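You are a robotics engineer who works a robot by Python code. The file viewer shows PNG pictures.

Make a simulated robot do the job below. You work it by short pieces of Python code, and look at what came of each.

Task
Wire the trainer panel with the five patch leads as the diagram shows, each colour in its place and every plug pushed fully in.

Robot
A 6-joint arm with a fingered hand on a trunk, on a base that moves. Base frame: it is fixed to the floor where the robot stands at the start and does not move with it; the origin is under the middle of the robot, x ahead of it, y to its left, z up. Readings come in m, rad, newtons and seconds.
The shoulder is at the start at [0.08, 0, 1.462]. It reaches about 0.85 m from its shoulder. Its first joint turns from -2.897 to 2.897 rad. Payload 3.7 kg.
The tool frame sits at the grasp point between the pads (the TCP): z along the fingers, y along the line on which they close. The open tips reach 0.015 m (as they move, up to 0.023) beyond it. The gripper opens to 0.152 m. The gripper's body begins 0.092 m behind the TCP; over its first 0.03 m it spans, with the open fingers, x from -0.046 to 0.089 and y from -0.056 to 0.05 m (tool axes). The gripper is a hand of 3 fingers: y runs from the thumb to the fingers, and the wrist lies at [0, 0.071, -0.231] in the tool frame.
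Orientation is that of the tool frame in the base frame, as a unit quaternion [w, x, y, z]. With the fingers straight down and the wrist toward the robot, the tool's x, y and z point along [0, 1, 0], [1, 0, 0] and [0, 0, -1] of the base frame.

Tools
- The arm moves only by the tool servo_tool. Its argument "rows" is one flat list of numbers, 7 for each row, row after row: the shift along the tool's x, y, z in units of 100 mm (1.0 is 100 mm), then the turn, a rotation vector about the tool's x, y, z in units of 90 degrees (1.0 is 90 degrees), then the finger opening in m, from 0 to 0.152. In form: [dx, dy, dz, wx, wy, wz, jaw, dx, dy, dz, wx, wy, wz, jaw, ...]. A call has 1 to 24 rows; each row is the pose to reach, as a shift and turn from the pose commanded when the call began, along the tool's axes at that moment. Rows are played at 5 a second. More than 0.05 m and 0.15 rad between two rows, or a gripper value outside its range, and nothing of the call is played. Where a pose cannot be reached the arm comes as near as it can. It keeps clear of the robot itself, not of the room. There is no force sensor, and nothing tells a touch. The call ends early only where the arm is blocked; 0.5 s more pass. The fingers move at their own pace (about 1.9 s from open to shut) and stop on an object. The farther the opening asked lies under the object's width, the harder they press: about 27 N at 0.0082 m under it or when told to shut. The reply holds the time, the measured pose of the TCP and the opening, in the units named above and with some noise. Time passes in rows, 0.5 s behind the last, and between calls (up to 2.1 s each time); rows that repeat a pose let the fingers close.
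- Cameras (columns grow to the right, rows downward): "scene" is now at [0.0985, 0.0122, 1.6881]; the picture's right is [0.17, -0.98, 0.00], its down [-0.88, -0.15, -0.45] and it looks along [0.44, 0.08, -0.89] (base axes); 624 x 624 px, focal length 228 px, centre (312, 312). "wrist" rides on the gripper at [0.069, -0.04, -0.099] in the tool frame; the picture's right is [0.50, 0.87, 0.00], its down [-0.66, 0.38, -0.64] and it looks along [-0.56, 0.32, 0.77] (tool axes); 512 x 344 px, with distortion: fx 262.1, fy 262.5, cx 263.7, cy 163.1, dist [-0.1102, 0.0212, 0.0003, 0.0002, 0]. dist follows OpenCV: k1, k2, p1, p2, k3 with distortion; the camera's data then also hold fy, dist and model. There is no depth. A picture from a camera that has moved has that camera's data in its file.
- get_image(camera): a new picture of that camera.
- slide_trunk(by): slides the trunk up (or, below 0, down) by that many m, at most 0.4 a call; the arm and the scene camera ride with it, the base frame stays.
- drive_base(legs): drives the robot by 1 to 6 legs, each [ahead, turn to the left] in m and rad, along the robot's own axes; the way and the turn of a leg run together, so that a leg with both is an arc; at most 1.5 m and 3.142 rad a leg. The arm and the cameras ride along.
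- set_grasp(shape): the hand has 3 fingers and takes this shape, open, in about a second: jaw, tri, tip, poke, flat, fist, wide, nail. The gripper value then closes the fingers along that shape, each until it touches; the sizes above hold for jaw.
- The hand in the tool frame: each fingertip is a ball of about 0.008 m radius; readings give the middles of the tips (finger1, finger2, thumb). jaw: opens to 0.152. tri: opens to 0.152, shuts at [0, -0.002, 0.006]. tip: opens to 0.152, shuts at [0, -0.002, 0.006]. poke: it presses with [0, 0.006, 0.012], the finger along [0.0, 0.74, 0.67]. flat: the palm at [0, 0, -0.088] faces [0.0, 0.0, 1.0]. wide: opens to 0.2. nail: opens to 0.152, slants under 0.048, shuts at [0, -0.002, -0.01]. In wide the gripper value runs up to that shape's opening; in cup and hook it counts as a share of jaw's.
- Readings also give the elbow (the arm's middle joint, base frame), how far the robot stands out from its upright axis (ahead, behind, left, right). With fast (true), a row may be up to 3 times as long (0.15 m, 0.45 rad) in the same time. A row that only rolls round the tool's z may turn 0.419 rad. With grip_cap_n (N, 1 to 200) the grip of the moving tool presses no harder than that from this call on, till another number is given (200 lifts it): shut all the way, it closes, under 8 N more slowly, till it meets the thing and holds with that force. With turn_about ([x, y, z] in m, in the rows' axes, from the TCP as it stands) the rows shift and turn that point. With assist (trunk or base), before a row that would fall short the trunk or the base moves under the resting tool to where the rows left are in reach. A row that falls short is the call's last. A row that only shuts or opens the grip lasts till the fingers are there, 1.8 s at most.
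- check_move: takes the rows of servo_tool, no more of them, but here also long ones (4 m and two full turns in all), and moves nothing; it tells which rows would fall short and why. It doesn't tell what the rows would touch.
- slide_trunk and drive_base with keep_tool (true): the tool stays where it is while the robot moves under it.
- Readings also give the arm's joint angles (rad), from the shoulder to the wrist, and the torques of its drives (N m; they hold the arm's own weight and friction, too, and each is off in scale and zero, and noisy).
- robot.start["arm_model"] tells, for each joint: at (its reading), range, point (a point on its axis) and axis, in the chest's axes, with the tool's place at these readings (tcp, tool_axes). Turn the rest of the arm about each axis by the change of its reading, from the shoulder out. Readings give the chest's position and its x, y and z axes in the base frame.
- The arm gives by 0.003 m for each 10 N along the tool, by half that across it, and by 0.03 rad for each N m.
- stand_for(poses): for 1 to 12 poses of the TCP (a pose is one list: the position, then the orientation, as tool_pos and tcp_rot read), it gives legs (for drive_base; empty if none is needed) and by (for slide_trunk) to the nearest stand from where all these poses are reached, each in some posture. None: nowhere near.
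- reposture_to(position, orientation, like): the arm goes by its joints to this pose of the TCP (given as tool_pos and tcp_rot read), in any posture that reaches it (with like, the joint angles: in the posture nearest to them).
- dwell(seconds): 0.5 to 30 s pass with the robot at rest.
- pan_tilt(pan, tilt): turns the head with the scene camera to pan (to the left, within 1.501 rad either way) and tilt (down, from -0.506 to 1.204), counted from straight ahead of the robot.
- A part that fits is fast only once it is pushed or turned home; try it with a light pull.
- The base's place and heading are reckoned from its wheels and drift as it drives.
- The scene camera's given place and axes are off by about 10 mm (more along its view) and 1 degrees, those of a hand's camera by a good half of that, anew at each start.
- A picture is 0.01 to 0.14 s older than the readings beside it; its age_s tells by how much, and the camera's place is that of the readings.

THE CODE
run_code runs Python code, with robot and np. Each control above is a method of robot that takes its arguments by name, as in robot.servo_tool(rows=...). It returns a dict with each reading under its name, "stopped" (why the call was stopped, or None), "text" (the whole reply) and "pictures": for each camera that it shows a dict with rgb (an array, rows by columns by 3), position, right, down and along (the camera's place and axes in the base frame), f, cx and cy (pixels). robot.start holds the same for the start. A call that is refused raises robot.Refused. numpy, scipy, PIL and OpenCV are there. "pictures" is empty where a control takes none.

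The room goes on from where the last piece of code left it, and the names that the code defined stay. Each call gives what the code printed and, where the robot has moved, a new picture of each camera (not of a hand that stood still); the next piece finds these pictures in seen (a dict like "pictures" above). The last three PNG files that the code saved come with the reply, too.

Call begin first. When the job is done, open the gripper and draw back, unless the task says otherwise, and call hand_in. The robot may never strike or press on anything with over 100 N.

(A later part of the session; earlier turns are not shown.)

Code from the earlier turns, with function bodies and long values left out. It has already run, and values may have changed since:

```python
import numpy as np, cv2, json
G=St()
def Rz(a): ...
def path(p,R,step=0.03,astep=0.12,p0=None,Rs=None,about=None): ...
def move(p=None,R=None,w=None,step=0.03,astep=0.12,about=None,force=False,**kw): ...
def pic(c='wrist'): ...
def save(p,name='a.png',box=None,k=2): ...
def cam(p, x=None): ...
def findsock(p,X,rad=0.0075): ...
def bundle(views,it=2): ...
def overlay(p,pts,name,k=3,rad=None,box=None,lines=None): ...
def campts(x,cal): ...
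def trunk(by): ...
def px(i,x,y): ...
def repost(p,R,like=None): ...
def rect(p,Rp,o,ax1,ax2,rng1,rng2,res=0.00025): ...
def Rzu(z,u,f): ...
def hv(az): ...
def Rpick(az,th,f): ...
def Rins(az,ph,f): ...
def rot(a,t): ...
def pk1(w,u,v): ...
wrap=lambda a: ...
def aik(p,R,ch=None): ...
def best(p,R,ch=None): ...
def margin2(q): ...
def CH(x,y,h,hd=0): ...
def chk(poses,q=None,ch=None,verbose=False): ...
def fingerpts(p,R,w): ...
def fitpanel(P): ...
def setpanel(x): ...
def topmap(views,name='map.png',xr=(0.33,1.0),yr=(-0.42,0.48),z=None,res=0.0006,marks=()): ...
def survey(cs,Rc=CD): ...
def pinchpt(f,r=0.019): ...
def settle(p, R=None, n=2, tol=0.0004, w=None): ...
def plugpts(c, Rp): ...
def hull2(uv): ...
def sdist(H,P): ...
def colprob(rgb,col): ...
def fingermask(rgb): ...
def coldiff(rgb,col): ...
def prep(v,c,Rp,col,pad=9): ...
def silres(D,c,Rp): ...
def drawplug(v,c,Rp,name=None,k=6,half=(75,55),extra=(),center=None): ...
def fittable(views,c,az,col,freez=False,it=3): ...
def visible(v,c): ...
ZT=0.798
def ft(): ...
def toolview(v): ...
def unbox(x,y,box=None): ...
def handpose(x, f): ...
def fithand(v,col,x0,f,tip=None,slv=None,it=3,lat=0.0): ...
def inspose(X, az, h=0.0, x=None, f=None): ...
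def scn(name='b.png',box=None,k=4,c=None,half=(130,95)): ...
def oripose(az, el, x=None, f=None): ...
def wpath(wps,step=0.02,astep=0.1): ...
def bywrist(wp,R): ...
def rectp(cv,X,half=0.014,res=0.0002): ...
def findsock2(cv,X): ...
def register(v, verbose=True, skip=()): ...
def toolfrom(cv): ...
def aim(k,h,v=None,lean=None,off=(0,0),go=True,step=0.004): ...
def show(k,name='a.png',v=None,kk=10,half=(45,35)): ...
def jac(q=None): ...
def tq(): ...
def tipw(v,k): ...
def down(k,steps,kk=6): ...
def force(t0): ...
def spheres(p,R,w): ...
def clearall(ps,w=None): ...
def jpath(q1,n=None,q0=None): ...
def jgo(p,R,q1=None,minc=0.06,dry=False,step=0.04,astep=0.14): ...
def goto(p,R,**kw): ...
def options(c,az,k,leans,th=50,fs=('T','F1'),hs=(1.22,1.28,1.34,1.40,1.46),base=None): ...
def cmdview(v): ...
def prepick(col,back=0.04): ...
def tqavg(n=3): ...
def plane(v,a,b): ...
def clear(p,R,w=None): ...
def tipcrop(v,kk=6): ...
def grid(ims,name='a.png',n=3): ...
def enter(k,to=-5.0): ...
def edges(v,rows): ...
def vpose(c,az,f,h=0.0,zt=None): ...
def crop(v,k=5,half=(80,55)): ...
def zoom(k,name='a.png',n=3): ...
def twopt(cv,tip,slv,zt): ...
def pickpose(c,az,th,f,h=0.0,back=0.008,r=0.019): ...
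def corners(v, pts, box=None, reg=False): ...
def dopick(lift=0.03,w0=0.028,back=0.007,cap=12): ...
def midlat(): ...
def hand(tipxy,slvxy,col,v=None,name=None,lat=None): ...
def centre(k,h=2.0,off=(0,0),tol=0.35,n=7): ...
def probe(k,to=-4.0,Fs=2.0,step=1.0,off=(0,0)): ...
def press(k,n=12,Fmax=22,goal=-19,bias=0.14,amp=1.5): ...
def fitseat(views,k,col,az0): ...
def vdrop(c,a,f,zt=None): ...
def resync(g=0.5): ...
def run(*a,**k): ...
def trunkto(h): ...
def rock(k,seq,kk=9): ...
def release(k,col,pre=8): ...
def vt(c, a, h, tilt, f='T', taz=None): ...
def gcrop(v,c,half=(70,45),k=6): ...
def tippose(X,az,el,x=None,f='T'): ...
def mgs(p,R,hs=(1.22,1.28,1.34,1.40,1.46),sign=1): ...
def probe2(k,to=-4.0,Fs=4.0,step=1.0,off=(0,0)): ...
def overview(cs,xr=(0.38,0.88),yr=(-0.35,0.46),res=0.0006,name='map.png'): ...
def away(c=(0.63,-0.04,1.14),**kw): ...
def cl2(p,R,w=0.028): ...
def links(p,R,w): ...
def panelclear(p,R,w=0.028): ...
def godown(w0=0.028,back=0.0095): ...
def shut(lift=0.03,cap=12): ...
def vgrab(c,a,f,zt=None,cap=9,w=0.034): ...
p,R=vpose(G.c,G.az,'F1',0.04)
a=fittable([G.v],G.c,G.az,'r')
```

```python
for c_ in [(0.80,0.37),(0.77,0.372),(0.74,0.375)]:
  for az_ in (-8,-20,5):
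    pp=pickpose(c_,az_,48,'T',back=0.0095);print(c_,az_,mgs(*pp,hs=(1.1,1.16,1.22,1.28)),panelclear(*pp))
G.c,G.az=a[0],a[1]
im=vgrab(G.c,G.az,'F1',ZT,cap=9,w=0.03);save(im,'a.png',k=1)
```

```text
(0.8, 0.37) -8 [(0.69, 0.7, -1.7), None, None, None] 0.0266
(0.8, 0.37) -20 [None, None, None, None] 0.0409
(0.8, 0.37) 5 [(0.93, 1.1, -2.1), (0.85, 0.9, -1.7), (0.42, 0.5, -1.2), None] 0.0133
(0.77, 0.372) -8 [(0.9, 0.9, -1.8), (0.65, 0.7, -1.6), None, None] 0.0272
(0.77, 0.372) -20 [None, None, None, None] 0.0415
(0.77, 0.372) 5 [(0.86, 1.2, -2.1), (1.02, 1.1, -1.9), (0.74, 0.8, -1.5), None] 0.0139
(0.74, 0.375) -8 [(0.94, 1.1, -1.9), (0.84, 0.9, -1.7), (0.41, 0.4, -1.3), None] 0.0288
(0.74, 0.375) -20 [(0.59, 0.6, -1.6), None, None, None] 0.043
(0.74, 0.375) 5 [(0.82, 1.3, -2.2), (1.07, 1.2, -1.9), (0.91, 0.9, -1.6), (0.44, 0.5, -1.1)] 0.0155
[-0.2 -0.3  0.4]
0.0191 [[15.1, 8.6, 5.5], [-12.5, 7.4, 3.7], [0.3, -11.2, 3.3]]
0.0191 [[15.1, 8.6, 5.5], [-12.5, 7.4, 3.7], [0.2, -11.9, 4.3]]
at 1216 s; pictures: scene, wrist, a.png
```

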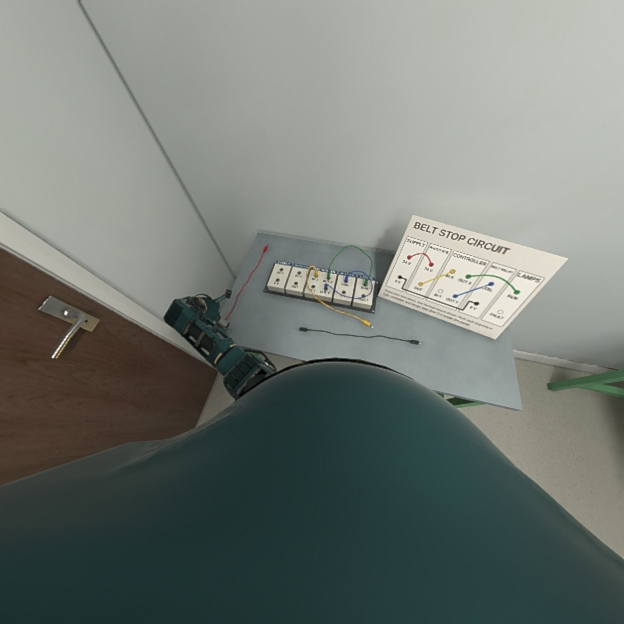

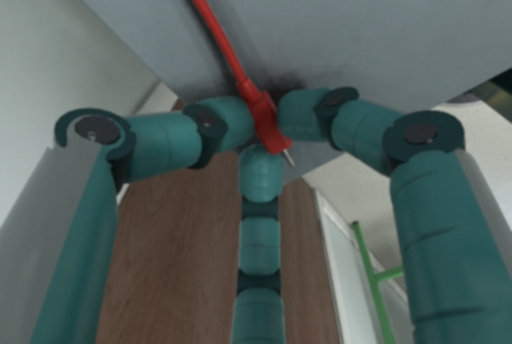

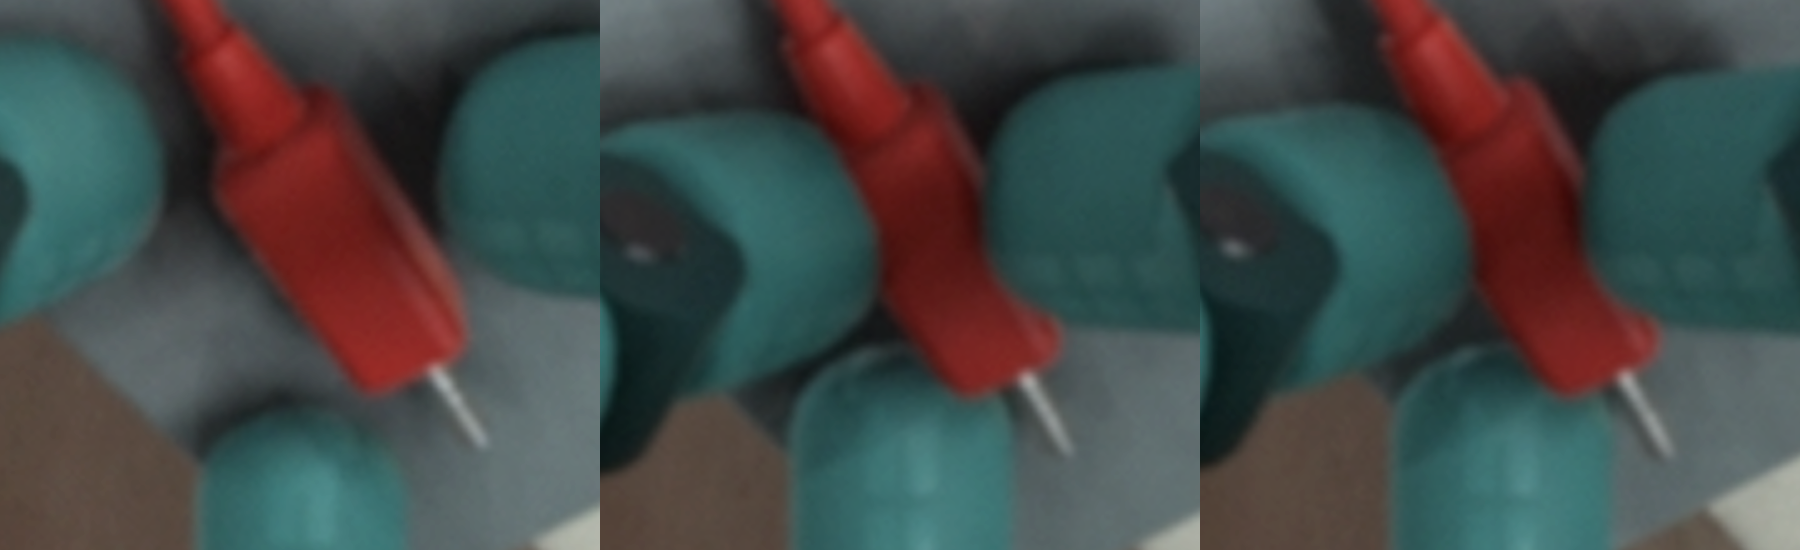

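```python
w=[vpose((0.46,0.418),171,'F1',0.025),vpose((0.362,0.39),176,'F1',0.03)]
run(w,step=0.008,minc=0.005);print(G.r['width'],ft())
w=[vpose((0.39,0.31),150,'F1',0.035),vpose((0.435,0.28),120,'F1',0.03)]
run(w,step=0.008,minc=0.005);print(G.r['width'],ft())
s=scn('b.png',c=np.array([0.62,0.28,0.82]),half=(70,60),k=7)
```

```text
n 16 margin 0.63 jump 0.05 [-1.26  0.26  0.    1.6  -0.49 -1.36 -2.35] {'table': 0.013, 'panel': 0.145, 'card': 0.514, 'wall': 0.383, 'left': 0.13}
0.0178 [[13.9, 8.3, 4.7], [-11.0, 6.9, 5.4], [0.2, -13.3, 4.4]]
n 19 margin 0.23 jump 0.04 [-1.02  0.23  0.    1.63 -0.72 -1.78 -1.78] {'table': 0.03, 'panel': 0.162, 'card': 0.412, 'wall': 0.443, 'left': 0.169}
0.0179 [[13.9, 8.3, 4.7], [-12.4, 6.6, 4.0], [0.2, -13.3, 4.4]]
at 1224 s; pictures: scene, wrist, b.png
```

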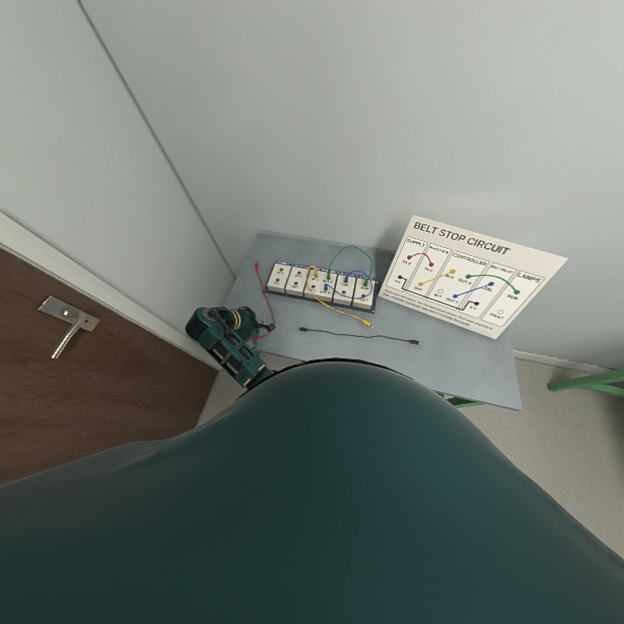

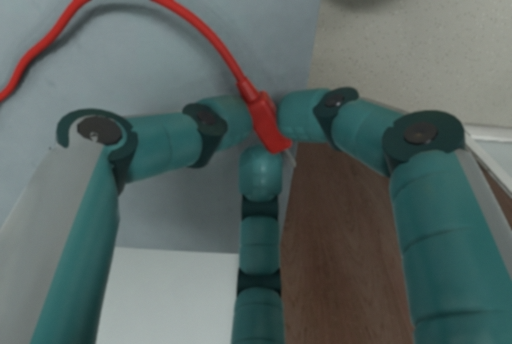

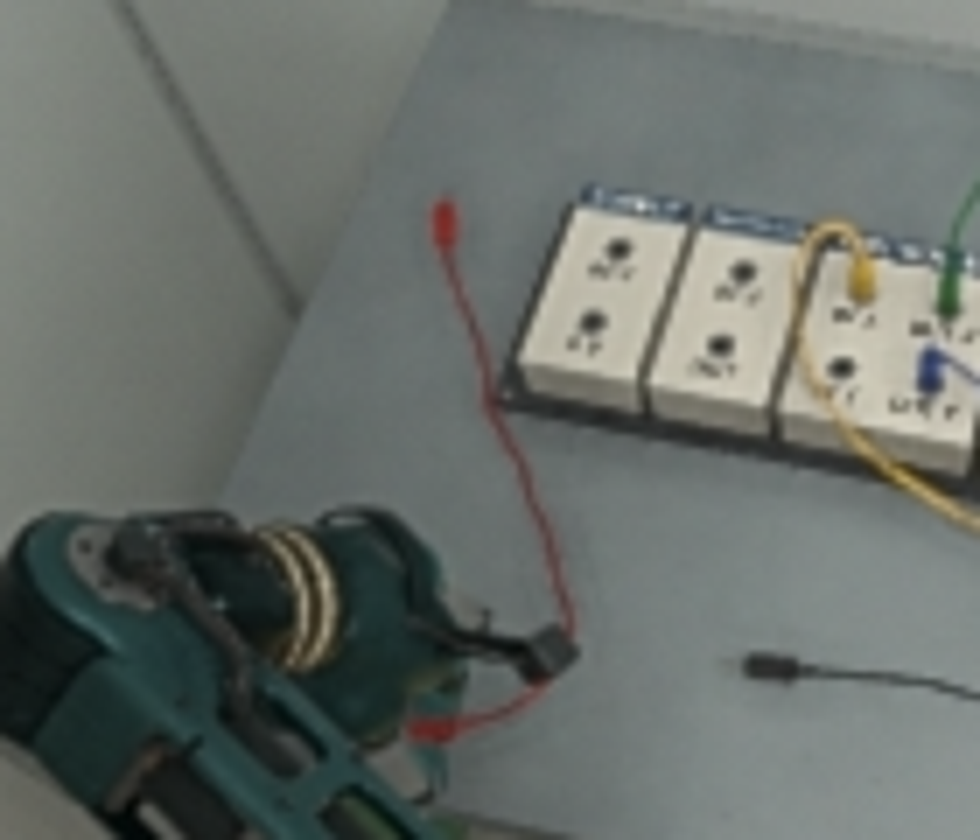

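```python
for az_ in (105,115,125,135): print(az_,mgs(*pickpose((0.48,0.30),az_,48,'T',back=0.0095),hs=(1.16,1.22,1.28,1.34)))
run([vpose((0.478,0.295),108,'F1',0.02)],step=0.008,minc=0.005)
vdrop((0.482,0.298),105,'F1',ZT)
G.v=pic();a=fittable([G.v],np.array([0.482,0.298,ZT+0.006]),112,'r');print(a);RN=a
drawplug(G.v,a[0],Rz(a[1]),'a.png',half=(90,60));s=scn('b.png',c=np.array([0.62,0.28,0.82]),half=(70,60),k=7)
```

```text
105 [(0.38, 1.8, 2.0), (0.39, 1.6, 1.8), (0.4, 1.4, 1.6), (0.41, 1.1, 1.3)]
115 [(0.24, 1.6, 2.0), (0.23, 1.4, 1.8), (0.24, 1.2, 1.5), (0.26, 0.8, 1.2)]
125 [(0.09, 1.4, 1.9), (0.08, 1.2, 1.7), (0.09, 0.9, 1.4), None]
135 [(-0.05, 1.2, 1.8), (-0.05, 1.0, 1.6), (-0.02, 0.6, 1.2), None]
n 6 margin 0.23 jump 0.05 [-0.95  0.38  0.    1.37 -0.71 -1.78 -1.6 ] {'table': 0.02, 'panel': 0.123, 'card': 0.407, 'wall': 0.406, 'left': 0.204}
n 2 margin 0.24 jump 0.05 [-0.94  0.41  0.    1.27 -0.7  -1.76 -1.52] {'table': 0.006, 'panel': 0.118, 'card': 0.405, 'wall': 0.404, 'left': 0.199}
0.0192 [[13.9, 8.3, 4.7], [-12.4, 6.6, 4.0], [-0.3, -12.8, 3.2]]
(array([0.4758, 0.2966, 0.804 ]), np.float64(104.77592838806429), np.float64(0.1721018324786521))
at 1231 s; pictures: scene, wrist, a.png, b.png
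```

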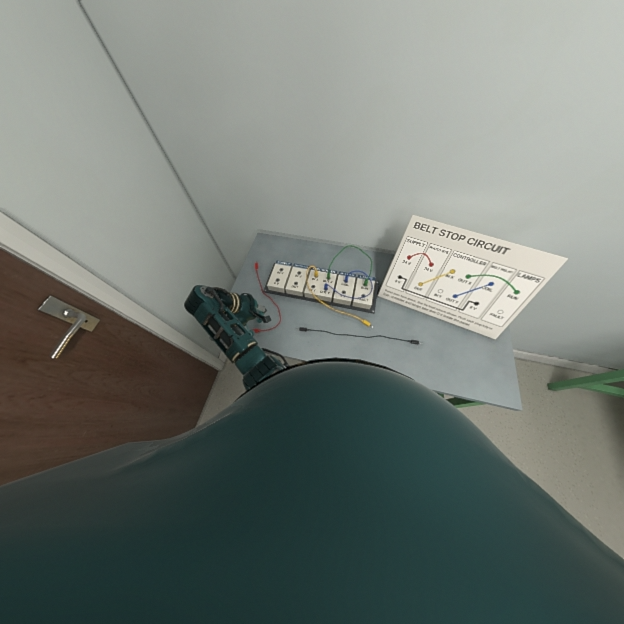

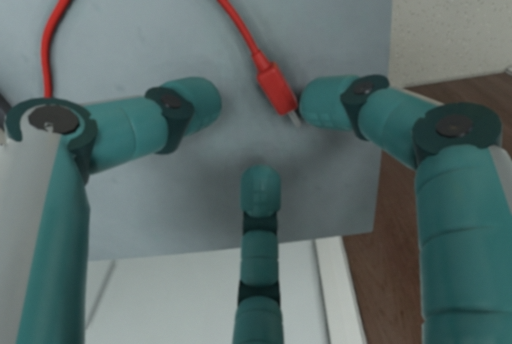

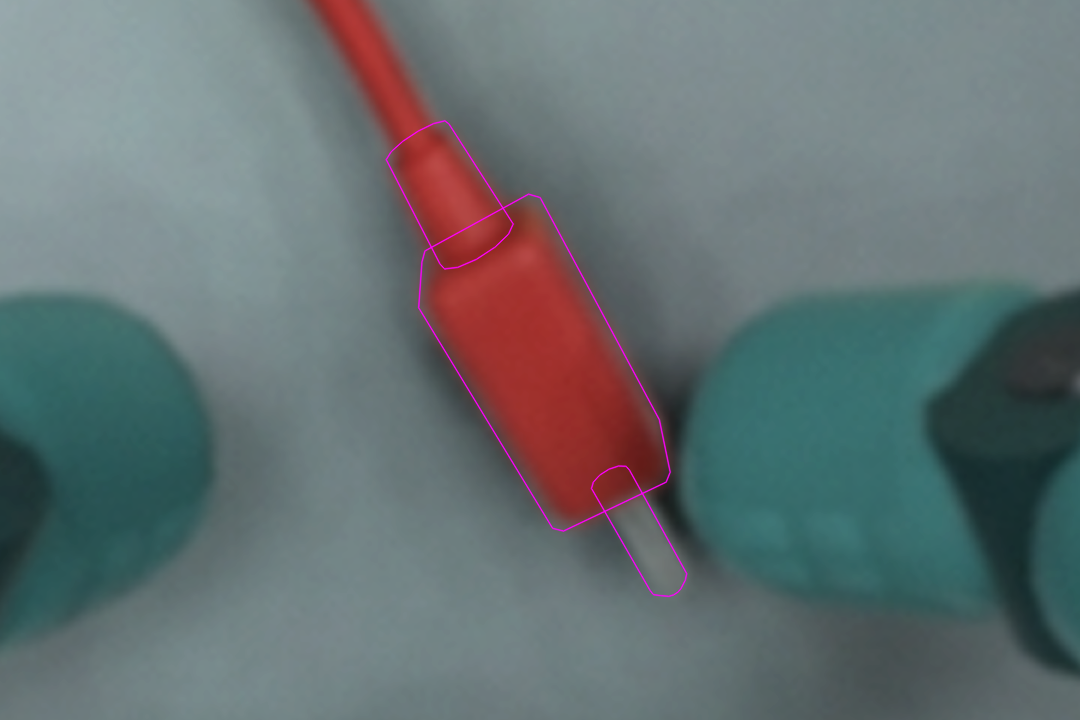

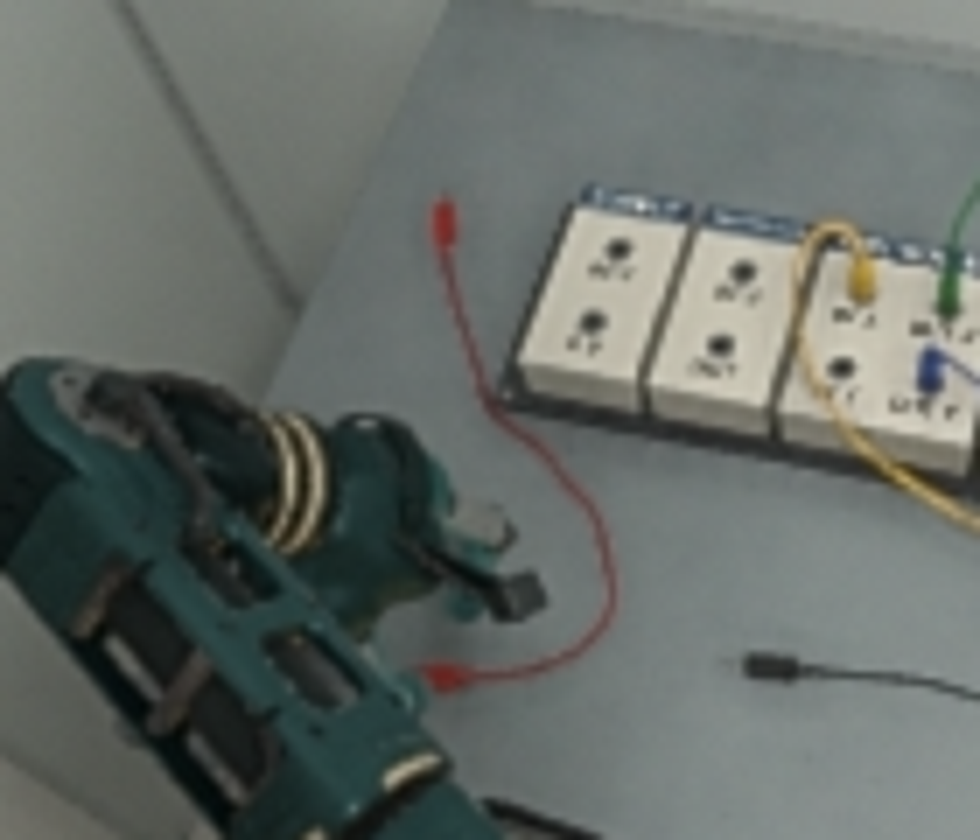

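```python
G.c,G.az=RN[0].copy(),RN[1];G.f='T';G.th=49
run([(G.p+[0,0,0.02],G.R),vpose((0.50,0.29),140,'F1',0.15)],step=0.015,minc=0.02)
p0,R=pickpose(G.c,G.az,G.th,G.f,back=0.0095);ph=p0-0.035*R[:,2]+[0.0,0,0.13];print(mgs(ph,R))
ps=jgo(ph,R,dry=True)
```

```text
n 9 margin 0.13 jump 0.11 [-0.88  0.42  0.    1.83 -0.61 -1.81 -2.37] {'table': 0.04, 'panel': 0.122, 'card': 0.414, 'wall': 0.365, 'left': 0.199}
[(0.34, 2.0, 2.4), (0.32, 1.9, 2.1), (0.32, 1.7, 1.9), (0.31, 1.5, 1.7), (0.32, 1.3, 1.5)]
jgo n 56 {'table': 0.111, 'panel': 0.099, 'card': 0.281, 'wall': 0.313, 'left': 0.185} box [0.48 0.26 0.95] [0.59 0.39 0.98] [-0.14  0.2   0.    1.66  1.59 -1.69  1.86]
at 1233 s; pictures: scene, wrist
```

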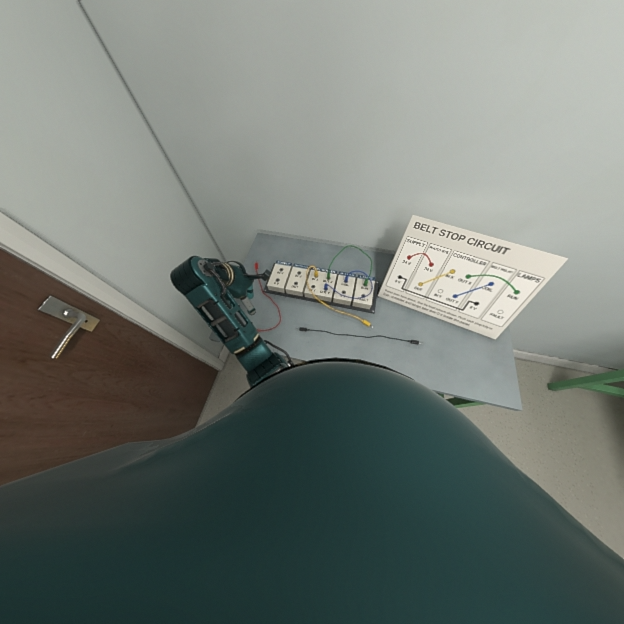

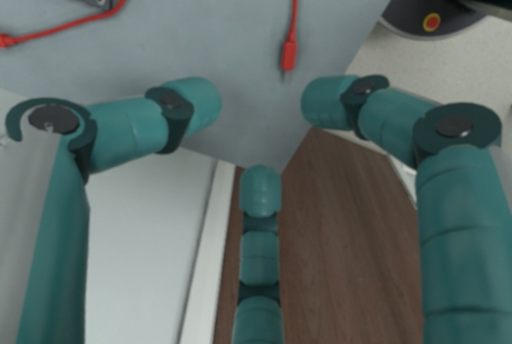

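```python
jgo(ph,R,minc=0.08);trunkto(1.33)
prepick('r',back=0.03)
```

```text
jgo n 56 {'table': 0.111, 'panel': 0.099, 'card': 0.281, 'wall': 0.313, 'left': 0.185} box [0.48 0.26 0.95] [0.59 0.39 0.98] [-0.14  0.2   0.    1.66  1.59 -1.69  1.86]
trunk 1.3325 margin 0.32 [ 0.6 -0.6  2.7]
n 12 margin 0.32 jump 0.05 [-0.15  0.21  0.    1.24  1.54 -1.68  1.45] {'table': 0.017, 'panel': 0.09, 'card': 0.224, 'wall': 0.345, 'left': 0.297}
(array([0.4739, 0.2978, 0.804 ]), np.float64(108.32524276498533), np.float64(0.17277652154108794)) (array([0.4757, 0.2983, 0.804 ]), np.float64(108.66688764638877), np.float64(0.18319734474507643))
at 1250 s; pictures: scene, wrist, a.png
```

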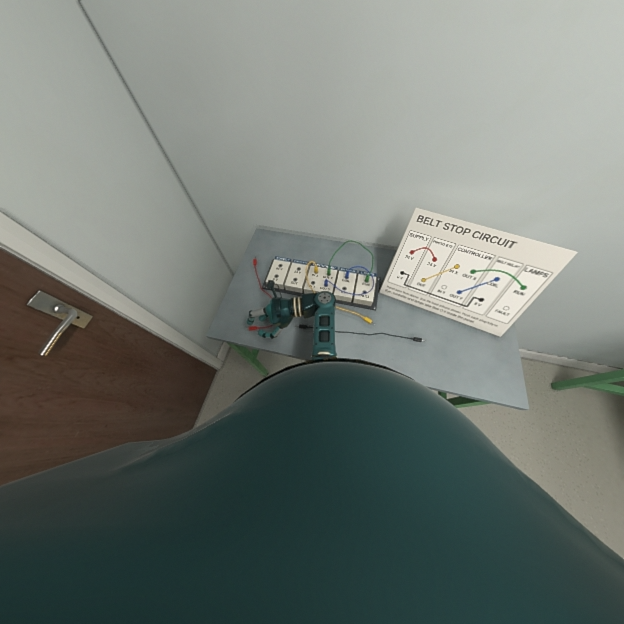

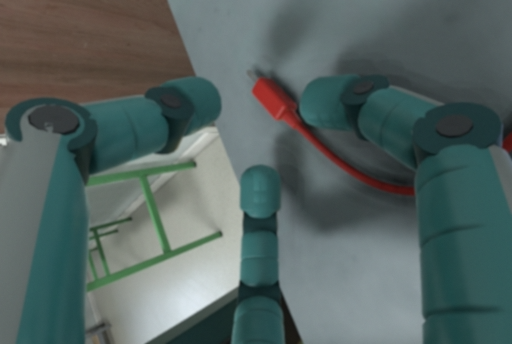

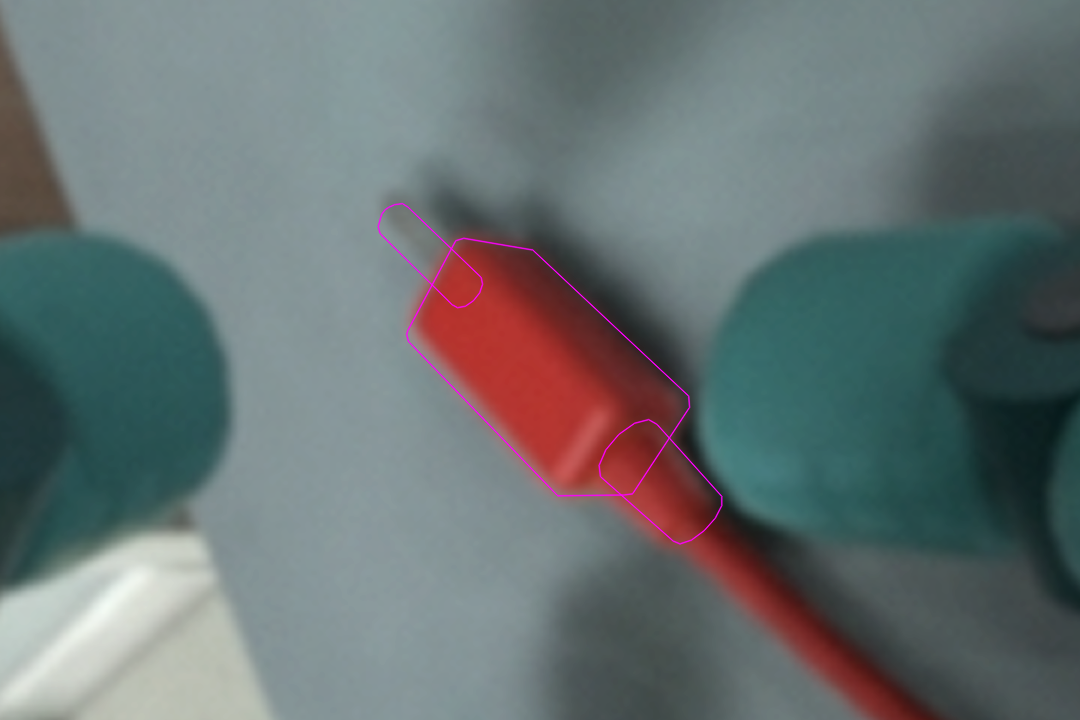

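```python
G.az=106.5
godown();shut()
```

```text
n 3 margin 0.34 jump 0.02 [-0.21  0.23  0.    1.21  1.54 -1.64  1.44] {'table': 0.018, 'panel': 0.089, 'card': 0.229, 'wall': 0.348, 'left': 0.279}
3 [-0.4 -0.2  0.2] | 1 [-0.4 -0.6  0.4] | -1 [-0.7  0.3  1.2] | -2 [-0.4 -0.2  3.5] | -3 [-0.6 -1.1  5.2] | 
0.021 [0.1 0.5 2.9] 0.0201 | 0.016 [-0.4 -0.3  4.3] 0.0168 | 0.006 [ 0.2 -1.7  5.2] 0.0136 | 
 0.0136 [[11.6, 7.5, 5.2], [-10.9, 7.2, 5.0], [0.4, -3.6, -0.1]]
0.0136 [[11.6, 7.5, 5.2], [-12.1, 6.2, 5.7], [0.4, -3.6, -0.1]]
at 1264 s; pictures: scene, wrist, a.png, b.png
```

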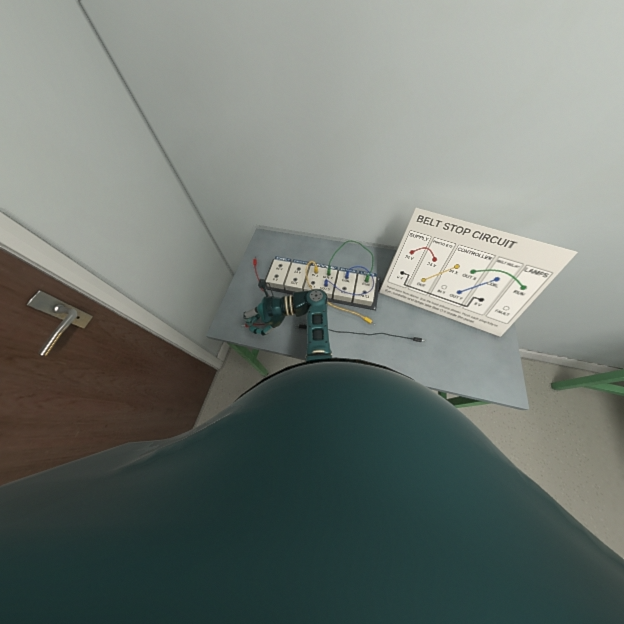

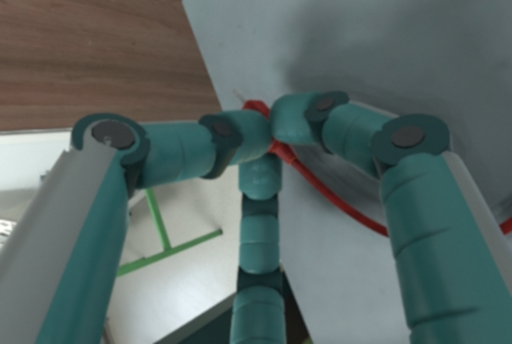

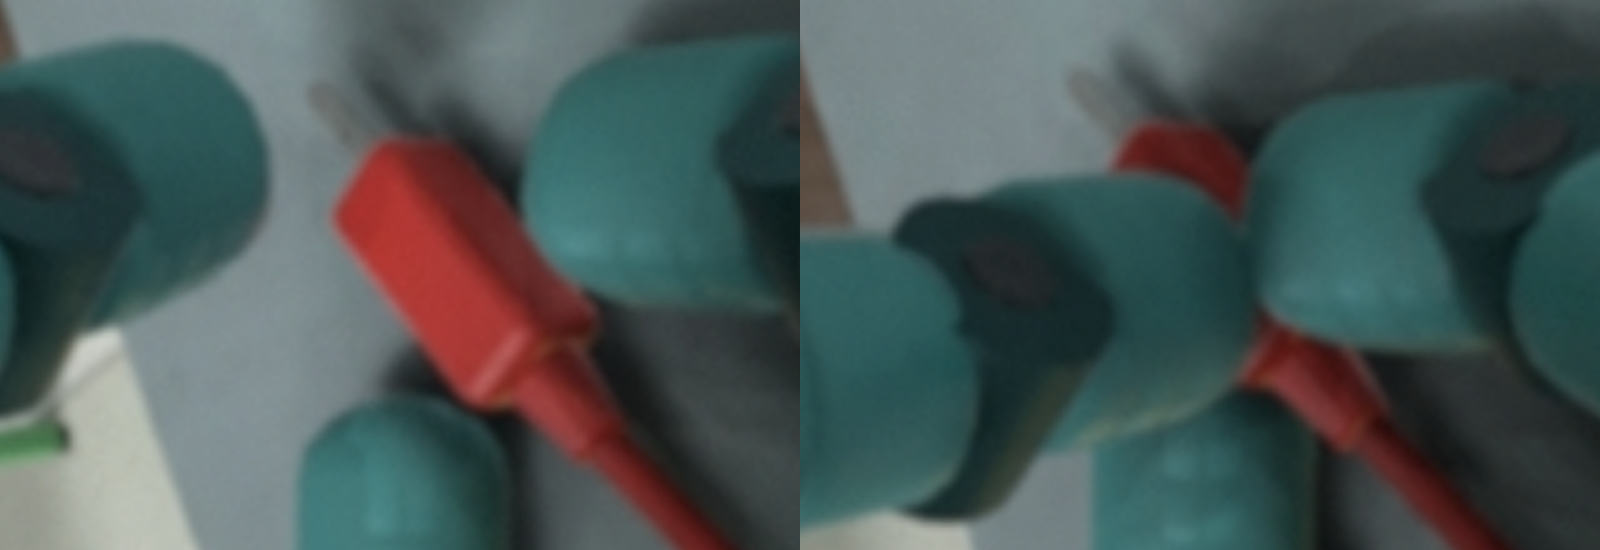

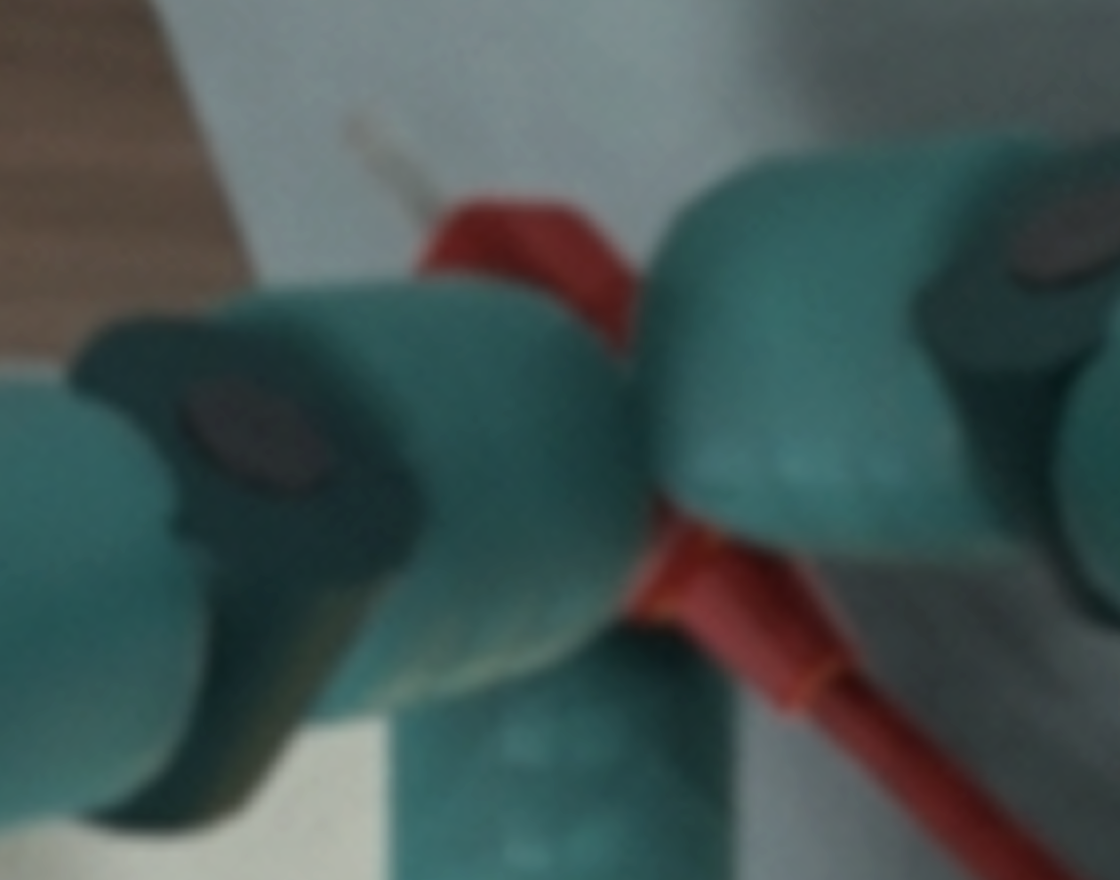

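```python
hand((368,140),(822,684),'r',name='a.png')
G.lean=192;k='P24'
run([tippose((0.49,0.31,0.885),105,5)],step=0.012,minc=0.01)
trunkto(1.44)
w=[tippose((0.52,0.28,0.895),112,30),tippose((0.56,0.25,0.90),128,55),tippose((0.61,0.22,0.905),152,75),tippose((0.66,0.195,0.90),178,90)]
run(w,step=0.012,astep=0.08,minc=0.01)
print(G.r['width'],ft());s=scn('b.png',c=np.array([0.68,0.28,0.82]),half=(70,60),k=7)
```

```text
in hand [ 0.3 -1.6 16.6 41.3  0.4  0.3] [235.5625  92.0625] [292.3125 160.0625] lat 0.18
n 5 margin 0.35 jump 0.06 [-0.19  0.24  0.    1.51  1.47 -1.65  1.73] {'table': 0.039, 'panel': 0.102, 'card': 0.246, 'wall': 0.333, 'left': 0.289}
trunk 1.4354 margin 0.35 [0.2 0.  0.3]
n 27 margin 0.08 jump 0.08 [-0.49  0.37  0.    1.45 -0.   -1.79  0.52] {'table': 0.086, 'panel': 0.071, 'card': 0.272, 'wall': 0.271, 'left': 0.244}
0.0136 [[11.6, 7.5, 5.2], [-12.1, 6.2, 5.7], [0.4, -3.6, -0.1]]
at 1274 s; pictures: scene, wrist, a.png, b.png
```

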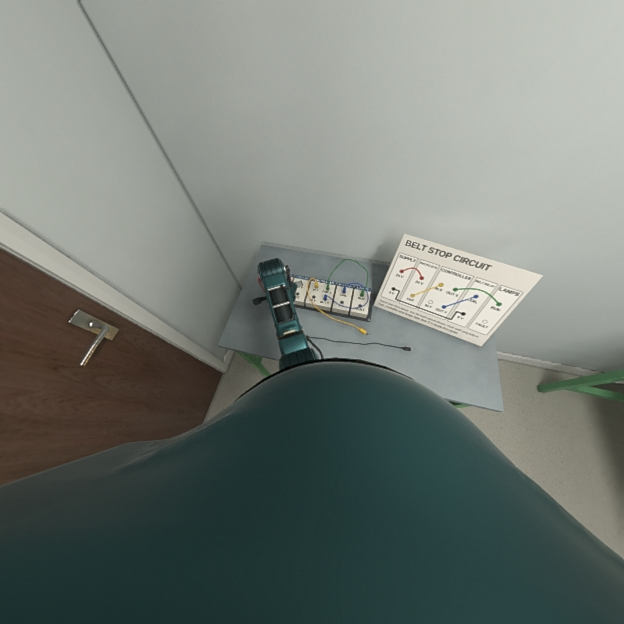

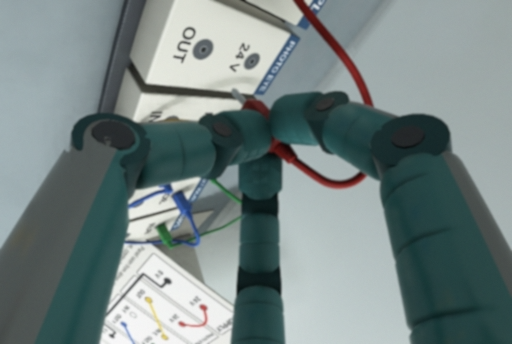

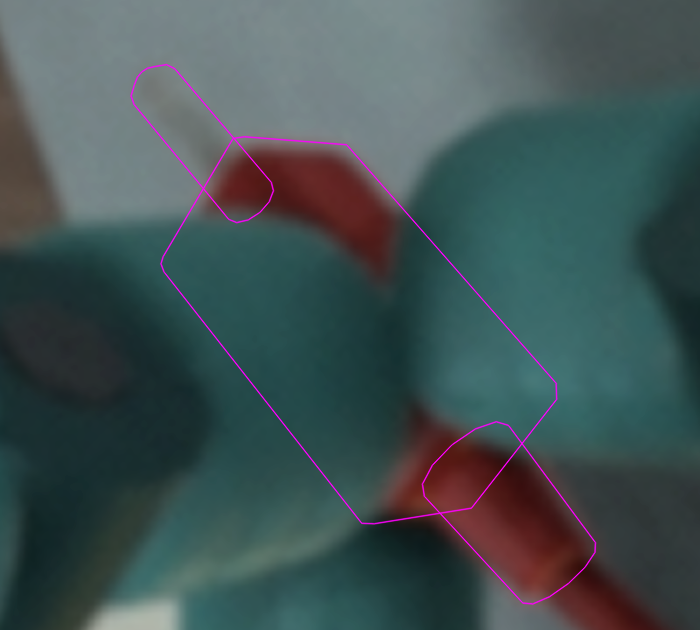

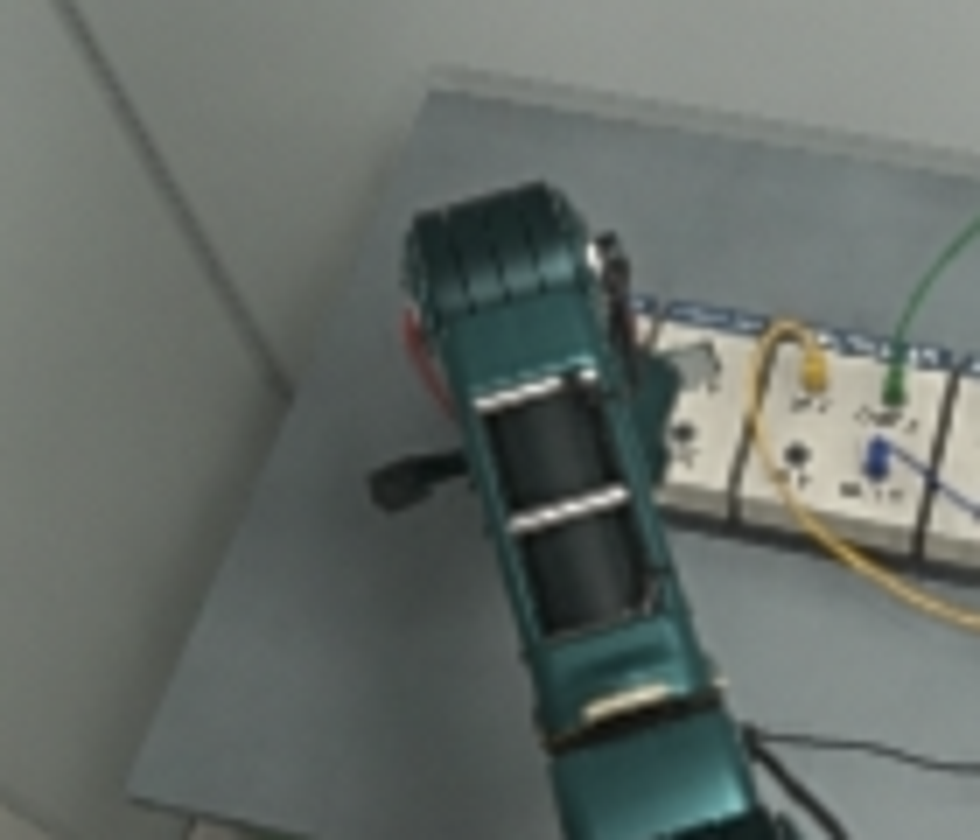

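```python
run([tippose((0.72,0.183,0.875),G.lean,90)],step=0.01,astep=0.08,minc=0.01)
aim(k,0.018);aim(k,0.011);G.v=pic();save(crop(G.v,k=8,half=(70,55)),'b.png',k=1)
```

```text
n 7 margin 0.24 jump 0.06 [-0.35  0.51  0.    1.12  0.   -1.6   0.14] {'table': 0.09, 'panel': 0.046, 'card': 0.276, 'wall': 0.209, 'left': 0.308}
reg [('P24', 72, 7.8), ('POUT', 53, 7.9)] [ 0.75  0.44 -0.25  0.35  0.23 -0.13] res 0.2
tip now [-8.88  0.3  34.62] axis [-0.001  0.    -1.   ]
reg [('P24', 72, 7.8), ('POUT', 72, 8.0)] [ 0.61  0.26 -0.18  0.21  0.2   0.09] res 0.1
tip now [-0.14  0.69 16.77] axis [-0.001 -0.001 -1.   ]
at 1280 s; pictures: scene, wrist, b.png
```

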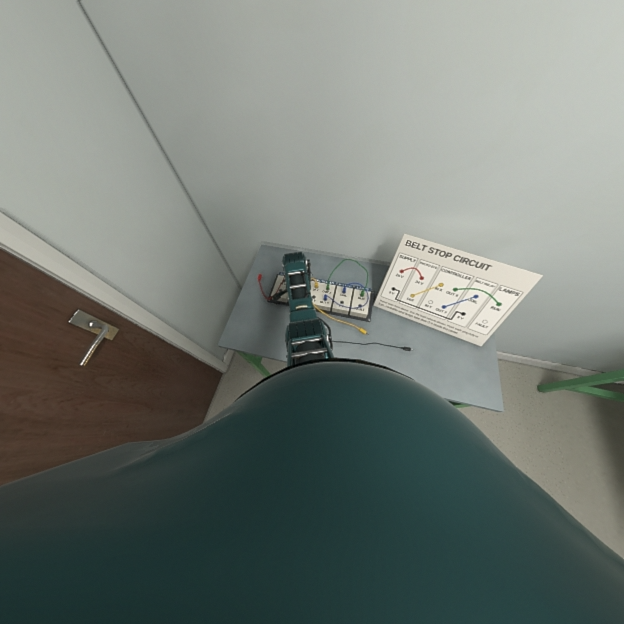

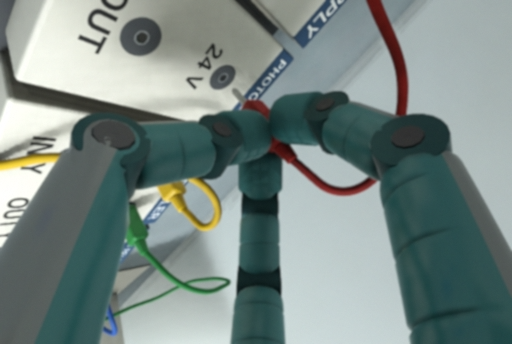

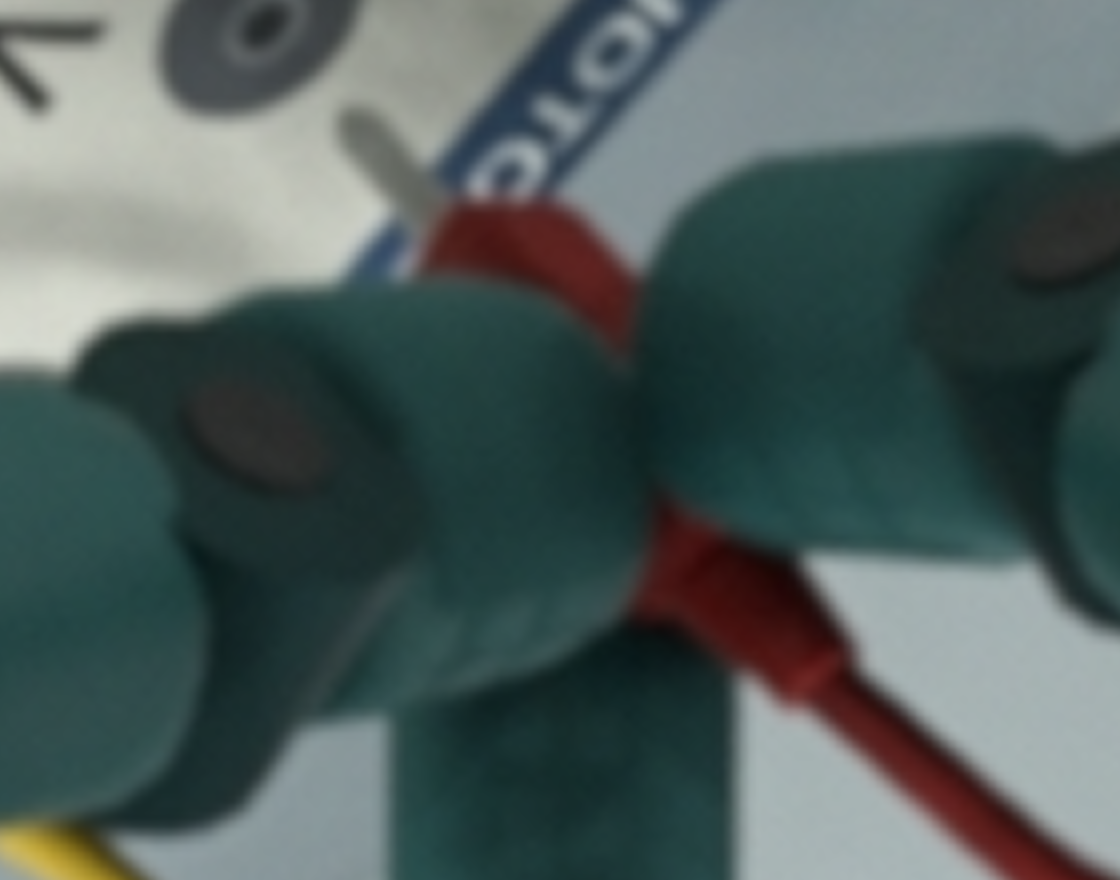

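```python
hand((363,134),(820,682),'k')
aim(k,0.007);aim(k,0.004);centre(k,n=4);G.t0=tqavg(2);probe2(k);zoom(k,'b.png',2)
```

```text
in hand [ 0.2 -1.3 16.8 41.9  0.1  0. ] [234.9375  91.3125] [292.0625 159.8125] lat 0.18
reg [('P24', 72, 7.7), ('POUT', 72, 7.8)] [-1.57  1.15  0.97  0.03 -1.37  1.01] res 0.4
tip now [-0.17  0.35 10.57] axis [-0.011  0.002 -1.   ]
reg [('P24', 70, 7.8), ('POUT', 72, 7.9)] [-0.82 -0.39  0.26 -0.3  -0.62 -0.96] res 0.2
tip now [0.32 0.42 7.04] axis [-0.004  0.004 -1.   ]
c [0.1 0.3 4.2] c [-0.8 -0.9  3.3] c [-1.1  0.4  2.2] c [0.1 0.4 2. ] 
[ 0.1 -0.5  2. ] [-0.4 -0.   0.2]
[1.4 0.1 1.1] [-0.8 -0.3  1.5]
[ 0.6  0.1 -0.1] [-0.5 -0.   0.3]
[-0.5 -0.  -1.3] [-0.7  0.   0.9]
[-0.3 -0.  -2.3] [ 0.2 -0.1 -0.8]
[-0.2 -0.  -3.1] [ 0.4 -0.   0.4]
[ 0.6  0.1 -3.7] [-0.5 -0.   2.3]
[ 0.3 -0.2 -4.4] [ 0.5 -0.   1.7]
camera dir [-0.77  0.26  0.59] plan: up=+x, left=+y, 30px/mm
at 1301 s; pictures: scene, wrist, a.png, b.png
```

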